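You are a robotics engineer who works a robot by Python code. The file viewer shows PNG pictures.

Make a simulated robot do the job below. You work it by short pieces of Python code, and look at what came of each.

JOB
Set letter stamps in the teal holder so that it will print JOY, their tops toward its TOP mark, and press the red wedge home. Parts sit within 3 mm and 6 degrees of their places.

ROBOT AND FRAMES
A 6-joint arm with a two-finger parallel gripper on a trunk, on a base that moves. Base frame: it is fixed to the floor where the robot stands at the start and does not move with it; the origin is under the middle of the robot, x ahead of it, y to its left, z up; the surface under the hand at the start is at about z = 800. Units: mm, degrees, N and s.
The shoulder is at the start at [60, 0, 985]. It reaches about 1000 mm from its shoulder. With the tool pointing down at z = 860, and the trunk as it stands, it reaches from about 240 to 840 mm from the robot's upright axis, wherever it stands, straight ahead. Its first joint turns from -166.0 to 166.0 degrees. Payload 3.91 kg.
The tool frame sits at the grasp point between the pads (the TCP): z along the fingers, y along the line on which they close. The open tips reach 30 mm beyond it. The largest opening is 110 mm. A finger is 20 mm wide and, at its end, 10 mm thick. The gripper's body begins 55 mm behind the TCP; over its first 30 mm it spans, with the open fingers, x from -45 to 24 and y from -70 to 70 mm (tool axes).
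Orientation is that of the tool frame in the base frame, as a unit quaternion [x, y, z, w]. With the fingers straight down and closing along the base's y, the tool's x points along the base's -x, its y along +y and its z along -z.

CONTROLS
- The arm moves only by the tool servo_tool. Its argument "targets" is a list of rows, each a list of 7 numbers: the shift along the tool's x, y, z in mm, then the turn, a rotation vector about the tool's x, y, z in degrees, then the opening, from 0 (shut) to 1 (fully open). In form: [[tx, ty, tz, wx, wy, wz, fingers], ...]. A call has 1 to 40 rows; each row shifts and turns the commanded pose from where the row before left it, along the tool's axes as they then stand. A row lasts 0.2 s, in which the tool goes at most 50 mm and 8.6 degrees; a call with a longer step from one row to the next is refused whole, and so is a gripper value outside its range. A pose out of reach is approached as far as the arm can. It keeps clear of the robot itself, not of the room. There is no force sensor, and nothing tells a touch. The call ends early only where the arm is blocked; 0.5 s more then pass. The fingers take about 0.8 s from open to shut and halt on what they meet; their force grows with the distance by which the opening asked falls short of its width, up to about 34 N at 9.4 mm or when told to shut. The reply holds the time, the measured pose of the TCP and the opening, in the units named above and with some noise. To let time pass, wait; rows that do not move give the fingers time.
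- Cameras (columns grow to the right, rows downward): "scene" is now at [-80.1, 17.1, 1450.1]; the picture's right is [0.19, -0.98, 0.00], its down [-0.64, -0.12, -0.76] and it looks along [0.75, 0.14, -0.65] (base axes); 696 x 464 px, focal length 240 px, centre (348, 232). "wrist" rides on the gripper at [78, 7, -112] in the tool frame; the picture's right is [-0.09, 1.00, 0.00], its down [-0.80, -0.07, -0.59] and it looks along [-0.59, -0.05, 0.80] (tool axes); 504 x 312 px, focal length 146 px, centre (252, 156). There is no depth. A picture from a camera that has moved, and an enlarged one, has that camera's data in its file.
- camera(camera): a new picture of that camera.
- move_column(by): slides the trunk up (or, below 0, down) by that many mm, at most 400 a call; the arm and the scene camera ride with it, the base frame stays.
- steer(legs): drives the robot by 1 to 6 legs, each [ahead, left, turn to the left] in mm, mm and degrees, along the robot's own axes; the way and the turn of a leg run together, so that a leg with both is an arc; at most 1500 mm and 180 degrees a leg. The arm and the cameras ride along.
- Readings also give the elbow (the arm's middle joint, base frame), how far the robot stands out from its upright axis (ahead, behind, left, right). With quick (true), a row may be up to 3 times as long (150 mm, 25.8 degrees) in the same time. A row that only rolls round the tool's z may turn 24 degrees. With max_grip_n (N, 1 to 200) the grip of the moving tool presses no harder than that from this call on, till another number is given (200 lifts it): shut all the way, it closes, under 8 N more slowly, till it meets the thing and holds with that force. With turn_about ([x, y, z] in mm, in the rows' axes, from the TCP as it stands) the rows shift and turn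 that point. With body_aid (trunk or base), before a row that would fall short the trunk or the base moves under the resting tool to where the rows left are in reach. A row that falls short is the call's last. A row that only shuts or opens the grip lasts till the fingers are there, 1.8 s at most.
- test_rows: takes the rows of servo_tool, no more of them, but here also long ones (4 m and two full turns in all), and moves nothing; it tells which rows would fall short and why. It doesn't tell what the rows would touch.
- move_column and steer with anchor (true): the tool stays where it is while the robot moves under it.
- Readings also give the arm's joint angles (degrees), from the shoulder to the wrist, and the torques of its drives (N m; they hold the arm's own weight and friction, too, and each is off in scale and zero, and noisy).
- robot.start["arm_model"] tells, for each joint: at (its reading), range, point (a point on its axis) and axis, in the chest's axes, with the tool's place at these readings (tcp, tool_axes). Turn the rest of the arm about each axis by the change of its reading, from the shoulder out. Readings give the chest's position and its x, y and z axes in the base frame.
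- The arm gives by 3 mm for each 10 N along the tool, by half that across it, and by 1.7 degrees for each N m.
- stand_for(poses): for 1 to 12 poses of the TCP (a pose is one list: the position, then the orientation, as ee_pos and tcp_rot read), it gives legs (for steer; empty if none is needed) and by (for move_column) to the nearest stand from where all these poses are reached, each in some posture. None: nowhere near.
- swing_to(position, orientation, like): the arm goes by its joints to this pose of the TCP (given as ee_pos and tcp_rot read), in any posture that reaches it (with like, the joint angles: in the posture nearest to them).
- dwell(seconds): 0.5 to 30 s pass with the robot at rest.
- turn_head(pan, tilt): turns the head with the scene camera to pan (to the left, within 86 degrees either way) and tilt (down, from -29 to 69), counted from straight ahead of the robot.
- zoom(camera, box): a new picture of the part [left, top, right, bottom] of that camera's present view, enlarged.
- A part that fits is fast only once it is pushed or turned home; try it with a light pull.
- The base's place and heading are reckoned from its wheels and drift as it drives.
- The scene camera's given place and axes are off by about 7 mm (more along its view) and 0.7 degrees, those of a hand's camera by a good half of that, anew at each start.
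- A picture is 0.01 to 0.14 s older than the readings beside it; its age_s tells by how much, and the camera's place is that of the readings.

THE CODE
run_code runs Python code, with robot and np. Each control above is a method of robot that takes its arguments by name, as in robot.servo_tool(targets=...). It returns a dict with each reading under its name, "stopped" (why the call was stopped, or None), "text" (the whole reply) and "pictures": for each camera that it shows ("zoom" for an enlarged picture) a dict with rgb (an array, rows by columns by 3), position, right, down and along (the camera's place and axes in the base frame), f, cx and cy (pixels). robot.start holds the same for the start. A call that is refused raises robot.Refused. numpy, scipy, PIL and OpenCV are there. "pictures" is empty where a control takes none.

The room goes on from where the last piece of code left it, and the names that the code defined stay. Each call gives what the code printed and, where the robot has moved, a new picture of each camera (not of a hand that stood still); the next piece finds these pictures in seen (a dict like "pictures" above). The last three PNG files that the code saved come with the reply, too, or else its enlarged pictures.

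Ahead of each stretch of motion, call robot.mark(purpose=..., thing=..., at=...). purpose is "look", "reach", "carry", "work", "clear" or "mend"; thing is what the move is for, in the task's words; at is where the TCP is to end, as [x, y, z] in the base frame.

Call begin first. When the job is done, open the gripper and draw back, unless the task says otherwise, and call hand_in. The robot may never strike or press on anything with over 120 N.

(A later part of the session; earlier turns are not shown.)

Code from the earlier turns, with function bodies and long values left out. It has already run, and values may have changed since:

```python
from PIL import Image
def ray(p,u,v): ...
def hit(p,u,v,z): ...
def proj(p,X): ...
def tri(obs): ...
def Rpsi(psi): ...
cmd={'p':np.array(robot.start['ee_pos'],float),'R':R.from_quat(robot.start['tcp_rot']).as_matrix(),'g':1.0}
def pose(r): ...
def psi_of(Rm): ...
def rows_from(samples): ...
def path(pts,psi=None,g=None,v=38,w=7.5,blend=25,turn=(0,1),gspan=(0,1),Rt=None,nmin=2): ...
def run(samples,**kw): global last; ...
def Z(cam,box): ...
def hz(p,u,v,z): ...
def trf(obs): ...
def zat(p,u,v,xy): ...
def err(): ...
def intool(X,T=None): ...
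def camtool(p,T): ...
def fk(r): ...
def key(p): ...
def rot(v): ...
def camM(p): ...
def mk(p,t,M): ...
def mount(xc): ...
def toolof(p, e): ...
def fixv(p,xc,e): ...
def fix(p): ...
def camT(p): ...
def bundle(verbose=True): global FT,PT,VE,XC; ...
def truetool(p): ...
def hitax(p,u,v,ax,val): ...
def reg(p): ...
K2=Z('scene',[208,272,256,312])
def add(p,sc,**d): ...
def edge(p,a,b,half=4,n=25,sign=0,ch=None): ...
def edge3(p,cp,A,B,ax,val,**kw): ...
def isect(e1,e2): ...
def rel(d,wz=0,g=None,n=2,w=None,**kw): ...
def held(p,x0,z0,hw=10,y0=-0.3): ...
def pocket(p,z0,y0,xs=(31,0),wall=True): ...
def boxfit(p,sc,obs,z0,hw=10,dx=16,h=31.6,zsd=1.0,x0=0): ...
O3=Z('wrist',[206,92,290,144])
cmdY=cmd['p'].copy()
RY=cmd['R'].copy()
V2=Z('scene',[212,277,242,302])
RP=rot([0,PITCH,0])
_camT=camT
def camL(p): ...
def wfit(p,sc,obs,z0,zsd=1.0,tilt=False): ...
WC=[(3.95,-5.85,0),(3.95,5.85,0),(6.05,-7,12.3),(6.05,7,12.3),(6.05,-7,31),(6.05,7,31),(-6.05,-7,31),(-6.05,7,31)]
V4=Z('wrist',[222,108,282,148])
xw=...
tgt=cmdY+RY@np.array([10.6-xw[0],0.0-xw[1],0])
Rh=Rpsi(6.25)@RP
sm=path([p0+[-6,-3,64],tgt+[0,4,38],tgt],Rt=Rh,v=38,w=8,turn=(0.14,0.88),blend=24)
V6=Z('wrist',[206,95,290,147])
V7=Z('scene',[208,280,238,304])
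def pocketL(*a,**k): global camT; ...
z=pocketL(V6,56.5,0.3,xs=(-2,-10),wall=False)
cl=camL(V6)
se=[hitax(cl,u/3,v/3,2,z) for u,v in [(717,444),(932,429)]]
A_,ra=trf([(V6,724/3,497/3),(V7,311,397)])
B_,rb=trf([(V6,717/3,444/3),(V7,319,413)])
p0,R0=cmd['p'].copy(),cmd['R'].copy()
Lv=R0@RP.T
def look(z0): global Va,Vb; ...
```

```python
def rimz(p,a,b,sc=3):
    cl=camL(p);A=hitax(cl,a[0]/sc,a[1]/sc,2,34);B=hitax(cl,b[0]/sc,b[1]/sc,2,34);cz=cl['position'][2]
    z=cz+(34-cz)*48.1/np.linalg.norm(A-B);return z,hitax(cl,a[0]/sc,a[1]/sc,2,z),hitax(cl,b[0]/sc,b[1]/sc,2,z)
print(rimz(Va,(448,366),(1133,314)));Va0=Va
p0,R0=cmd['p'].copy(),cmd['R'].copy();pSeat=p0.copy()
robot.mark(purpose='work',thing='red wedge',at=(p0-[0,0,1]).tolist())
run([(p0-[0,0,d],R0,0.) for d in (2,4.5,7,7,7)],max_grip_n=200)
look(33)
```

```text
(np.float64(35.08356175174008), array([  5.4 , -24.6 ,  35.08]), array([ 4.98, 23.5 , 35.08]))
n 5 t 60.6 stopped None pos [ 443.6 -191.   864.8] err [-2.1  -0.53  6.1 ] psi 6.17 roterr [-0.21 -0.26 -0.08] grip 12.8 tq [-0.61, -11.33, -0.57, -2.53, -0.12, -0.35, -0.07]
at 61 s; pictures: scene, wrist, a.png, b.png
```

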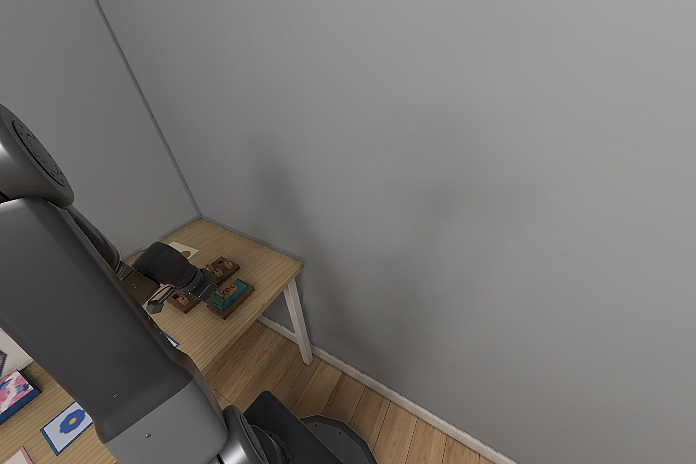

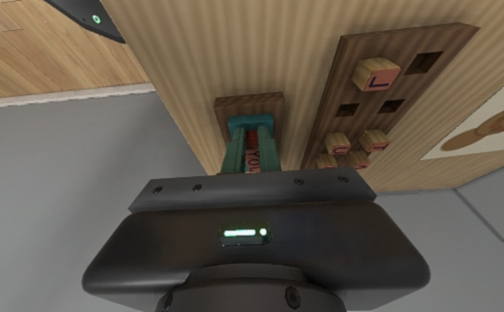

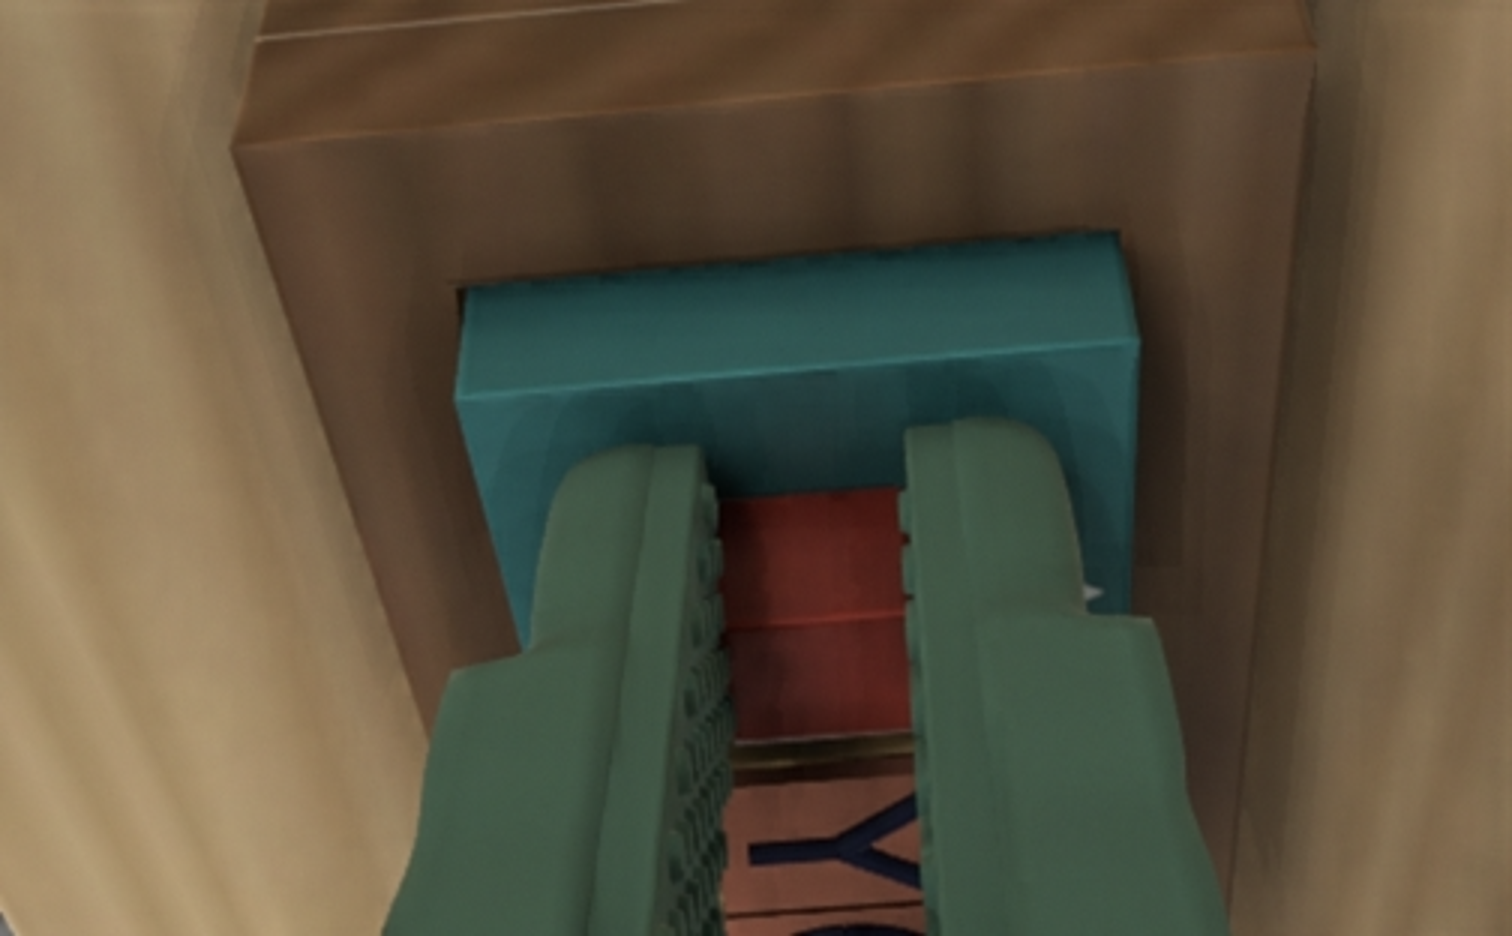

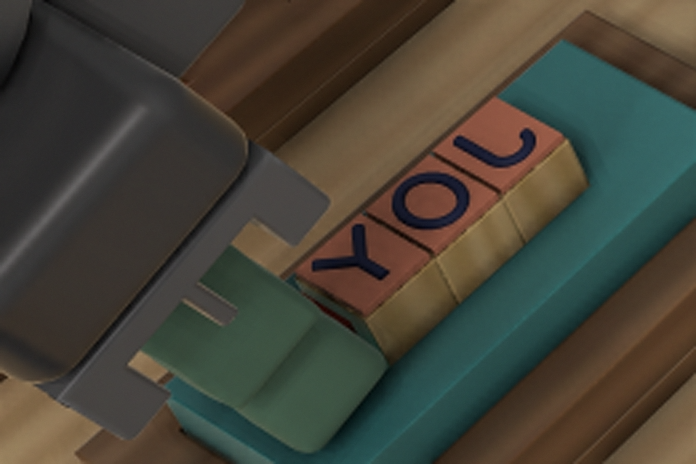

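```python
print(rimz(Va,(455,399),(1139,342)));Va1=Va
ct=camT(O3)
for nm,a_,b_,y in [('slot',(700,280),(705,345),-7.25),('pocket',(680,462),(692,570),-10.3)]:
    a,b,m=edge(O3,np.array(a_)/3,np.array(b_)/3,half=2.5);print(nm,hitax(ct,*a,1,y),hitax(ct,*b,1,y))
robot.mark(purpose='work',thing='red wedge',at=(pSeat+[0,0,1.5]).tolist())
run([(pSeat+[0,0,d],R0,0.) for d in (-3,0,1.6)])
look(36)
```

```text
(np.float64(33.489059679049134), array([  3.73, -24.33,  33.49]), array([ 3.79, 23.77, 33.49]))
slot [16.55 -7.25 68.43] [12.33 -7.25 67.44]
pocket [  3.91 -10.3   67.71] [ -4.55 -10.3   67.99]
n 3 t 61.3 stopped None pos [ 444.5 -191.5  867.1] err [-1.2  -1.03 -0.2 ] psi 6.10 roterr [ 0.42  0.25 -0.15] grip 12.8 tq [0.26, -18.34, -0.82, -7.08, -1.74, -0.53, 0.06]
at 61 s; pictures: scene, wrist, a.png, b.png
```

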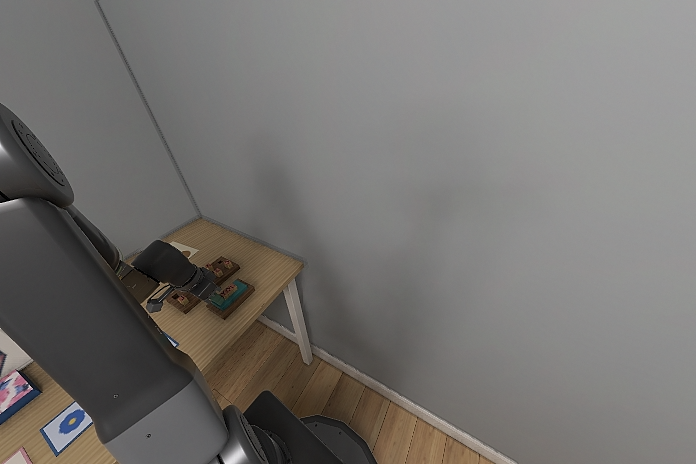

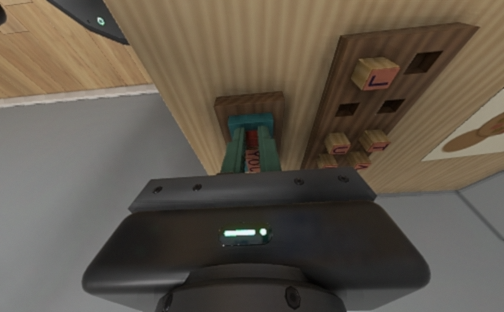

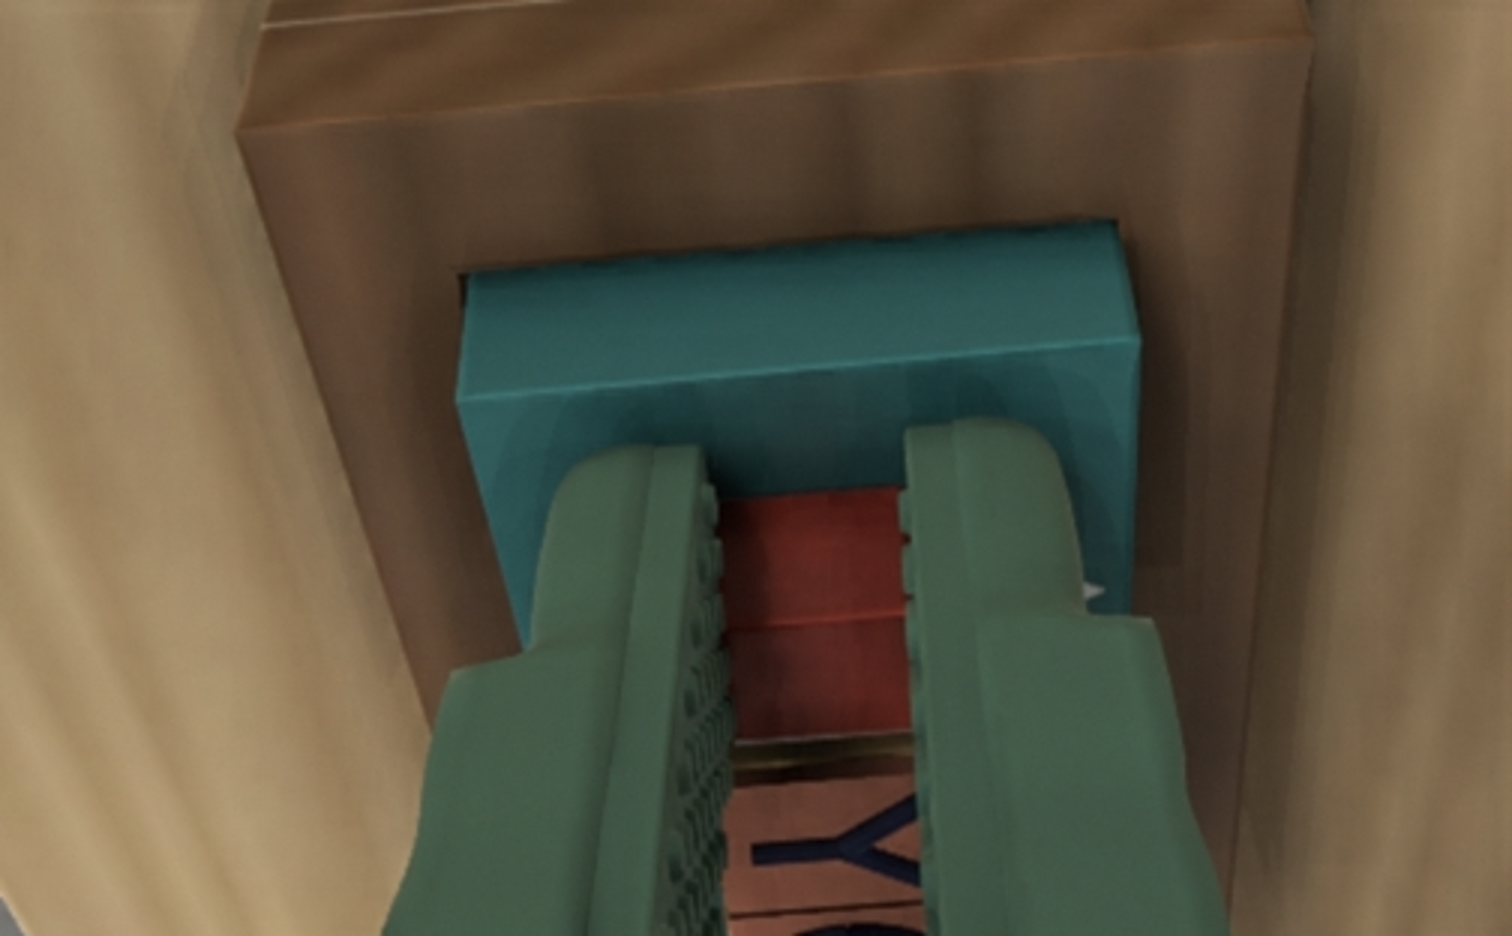

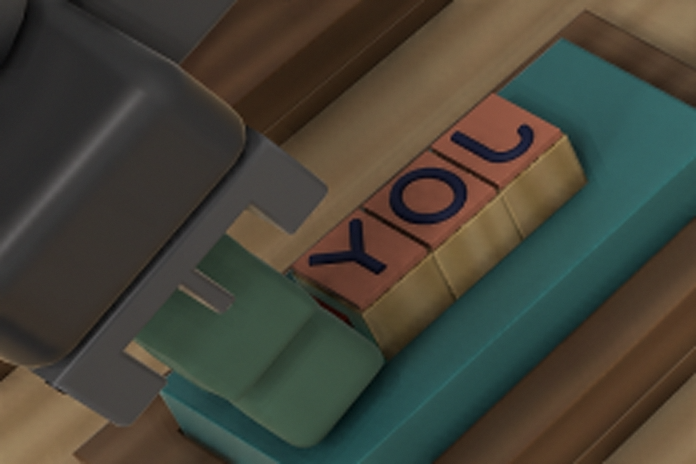

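```python
robot.mark(purpose='work',thing='red wedge',at=(pSeat-[0,0,1]).tolist())
run([(pSeat+[0,0,d],R0,0.) for d in (0,-1.6)])
endp=np.array([440,-130,985.])
robot.mark(purpose='clear',thing='red wedge',at=endp.tolist())
p0=cmd['p'].copy()
run([(p0,R0,0.30)])
run(path([p0+[0,6,45],endp],psi=6.25,g=1.0,v=32,turn=(0.3,1),gspan=(0.25,1),blend=25))
Fa=Z('scene',[208,275,248,308]);Fb=Z('wrist',[205,105,295,165])
Image.fromarray(Fa['rgb']).save('a.png');Image.fromarray(Fb['rgb']).resize((1512,936),Image.BICUBIC).save('b.png')
```

```text
n 2 t 61.9 stopped None pos [ 444.9 -191.1  865.8] err [-0.8  -0.63  1.7 ] psi 6.20 roterr [ 0.1   0.09 -0.05] grip 12.8 tq [-0.98, -16.61, -0.85, -5.76, -1.25, -0.39, -0.05]
n 1 t 63.1 stopped None pos [ 444.9 -191.1  864.5] err [-0.8  -0.63  0.4 ] psi 6.20 roterr [ 0.1   0.09 -0.05] grip 32.8 tq [-0.23, -17.06, -0.81, -4.53, -0.78, 0.05, -0.01]
n 6 t 64.9 stopped None pos [ 438.7 -130.   986.7] err [-1.3  0.   1.7] psi 6.49 roterr [-0.25  0.07  0.24] grip 109.7 tq [0.56, -13.08, -0.94, -7.49, -0.93, 0.06, -0.14]
at 65 s; pictures: scene, wrist, a.png, b.png
```

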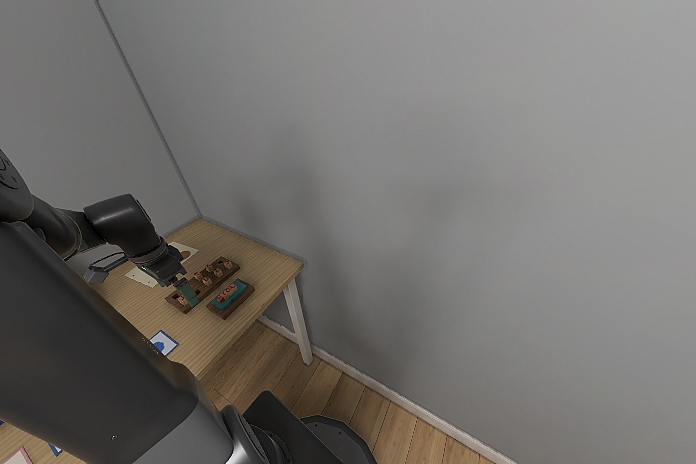

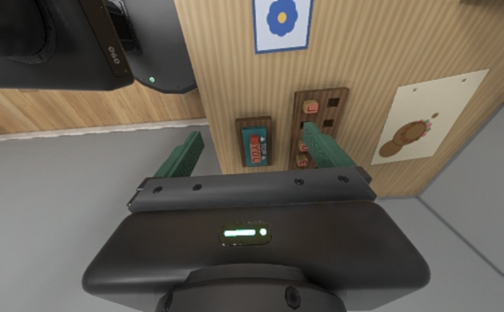

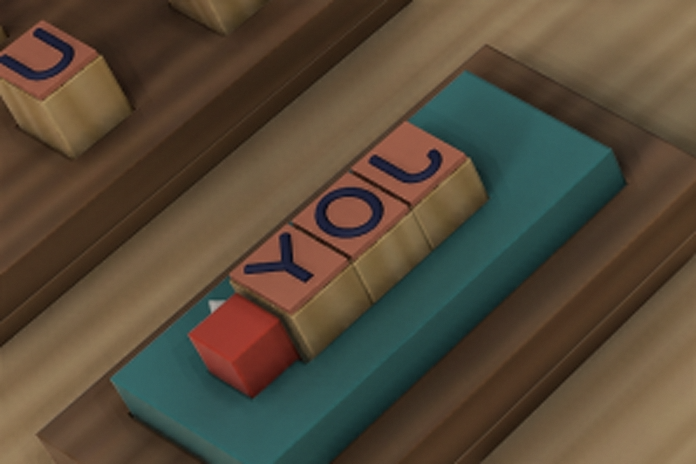

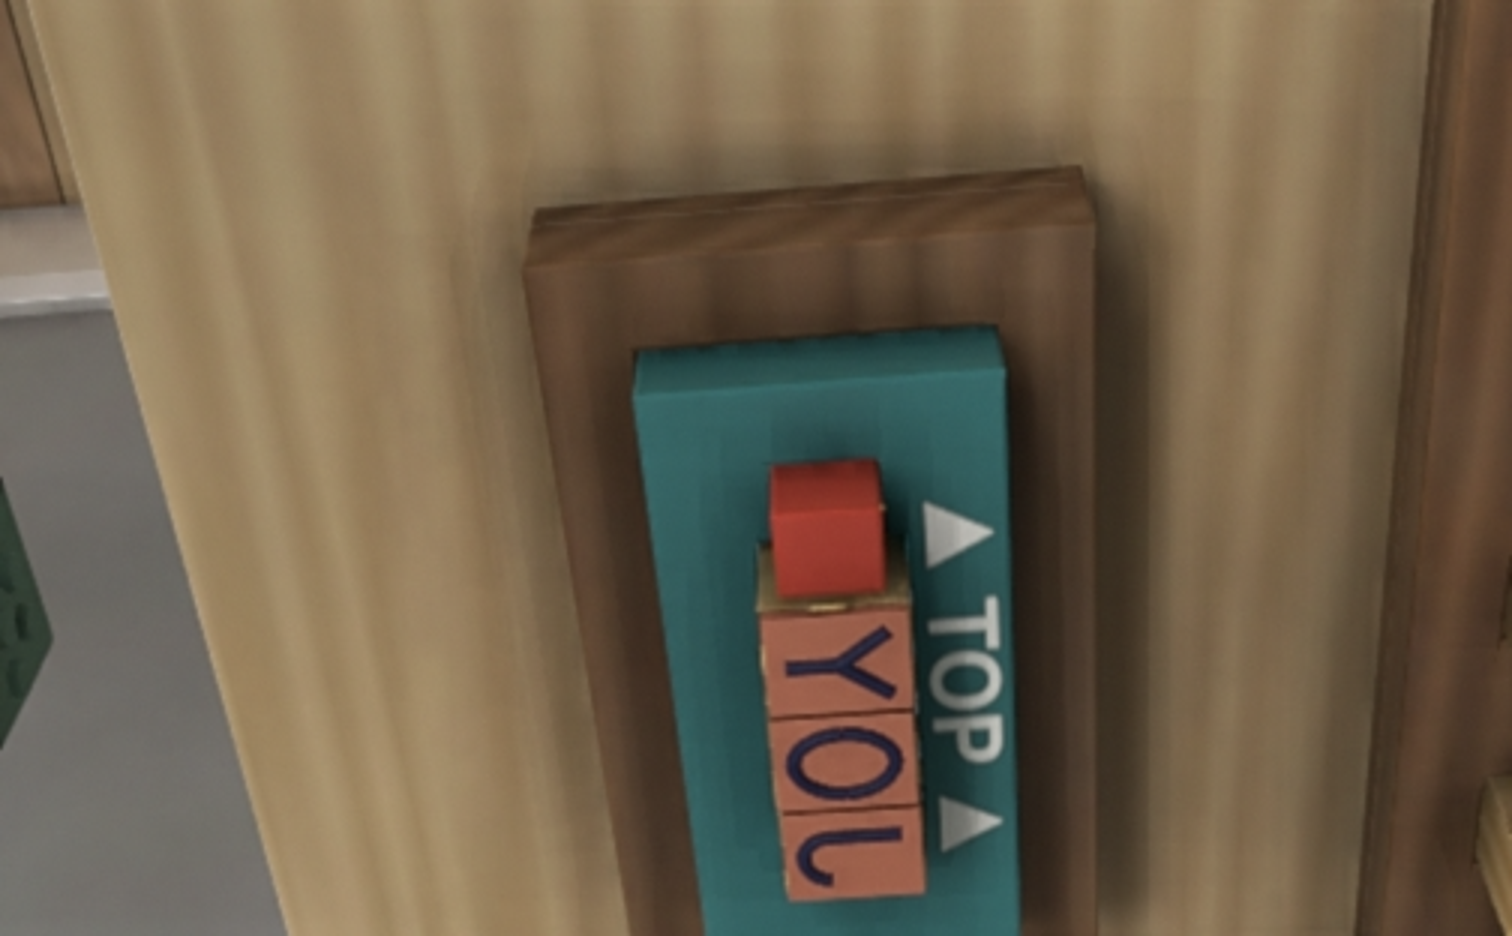

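```python
zr=PT['pNR'][2]
for nm,base,top in [('wedge',(251,398),(232,368)),('Y',(310,360),(290,317)),('J',(487,197),(468,158))]:
    b_=hz(Fa,*base,zr);print(nm,'stands out',zat(Fa,*top,b_)[2]-zr)
t_=hz(Fa,612,151,zr);print('holder corner',t_,'above dock',zr-zat(Fa,626,184,t_)[2])
t_=hz(K2,521,162,zr);print('at the start ',t_,'above dock',zr-zat(K2,530,187,t_)[2])
Image.fromarray(Fb['rgb']).crop((180,90,380,312)).rotate(90,expand=True).transpose(Image.FLIP_LEFT_RIGHT).resize((888,800),Image.BICUBIC).save('a.png')
```

```text
wedge stands out 11.064836494266729
Y stands out 14.83669957386428
J stands out 13.998170937850773
holder corner [ 431.84 -283.33  831.6 ] above dock 11.99949989452898
at the start  [ 431.32 -282.86  831.6 ] above dock 10.73487081105452
at 65 s; pictures: a.png
```

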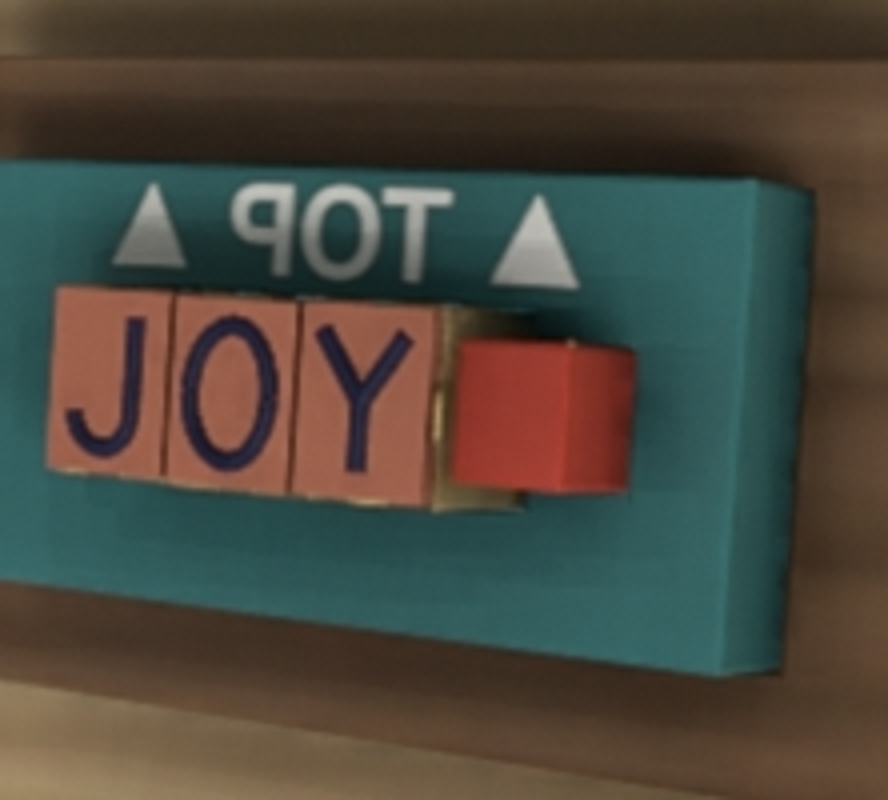

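```python
Fc=Z('scene',[212,277,242,302])
Image.fromarray(np.vstack([V2['rgb'],Fc['rgb']])).save('a.png')
```

```text
at 65 s; pictures: a.png
```

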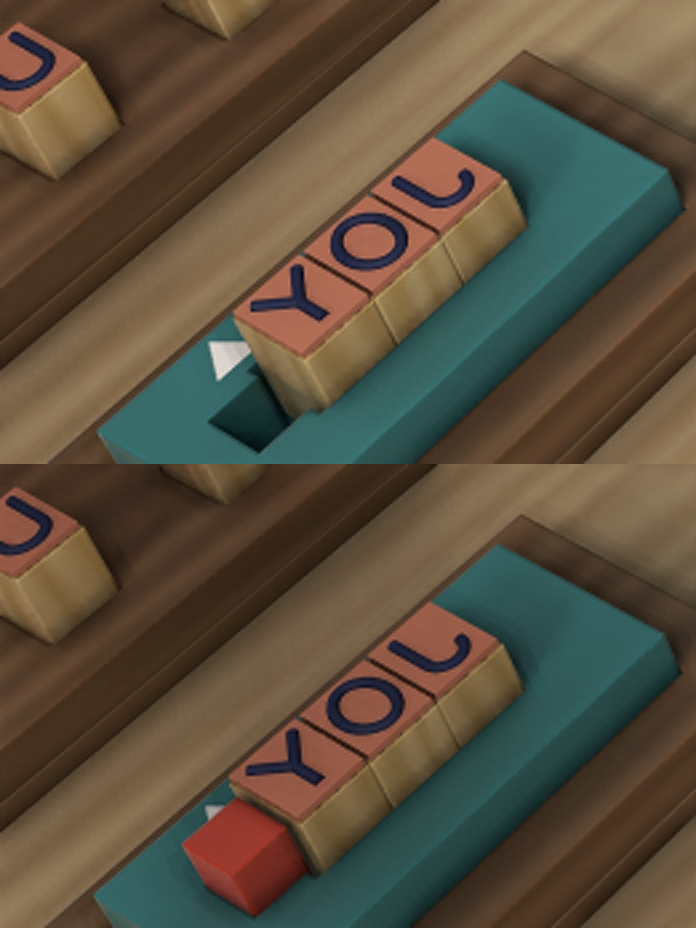

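Request:
hand_in()

```text
Handed in.
```

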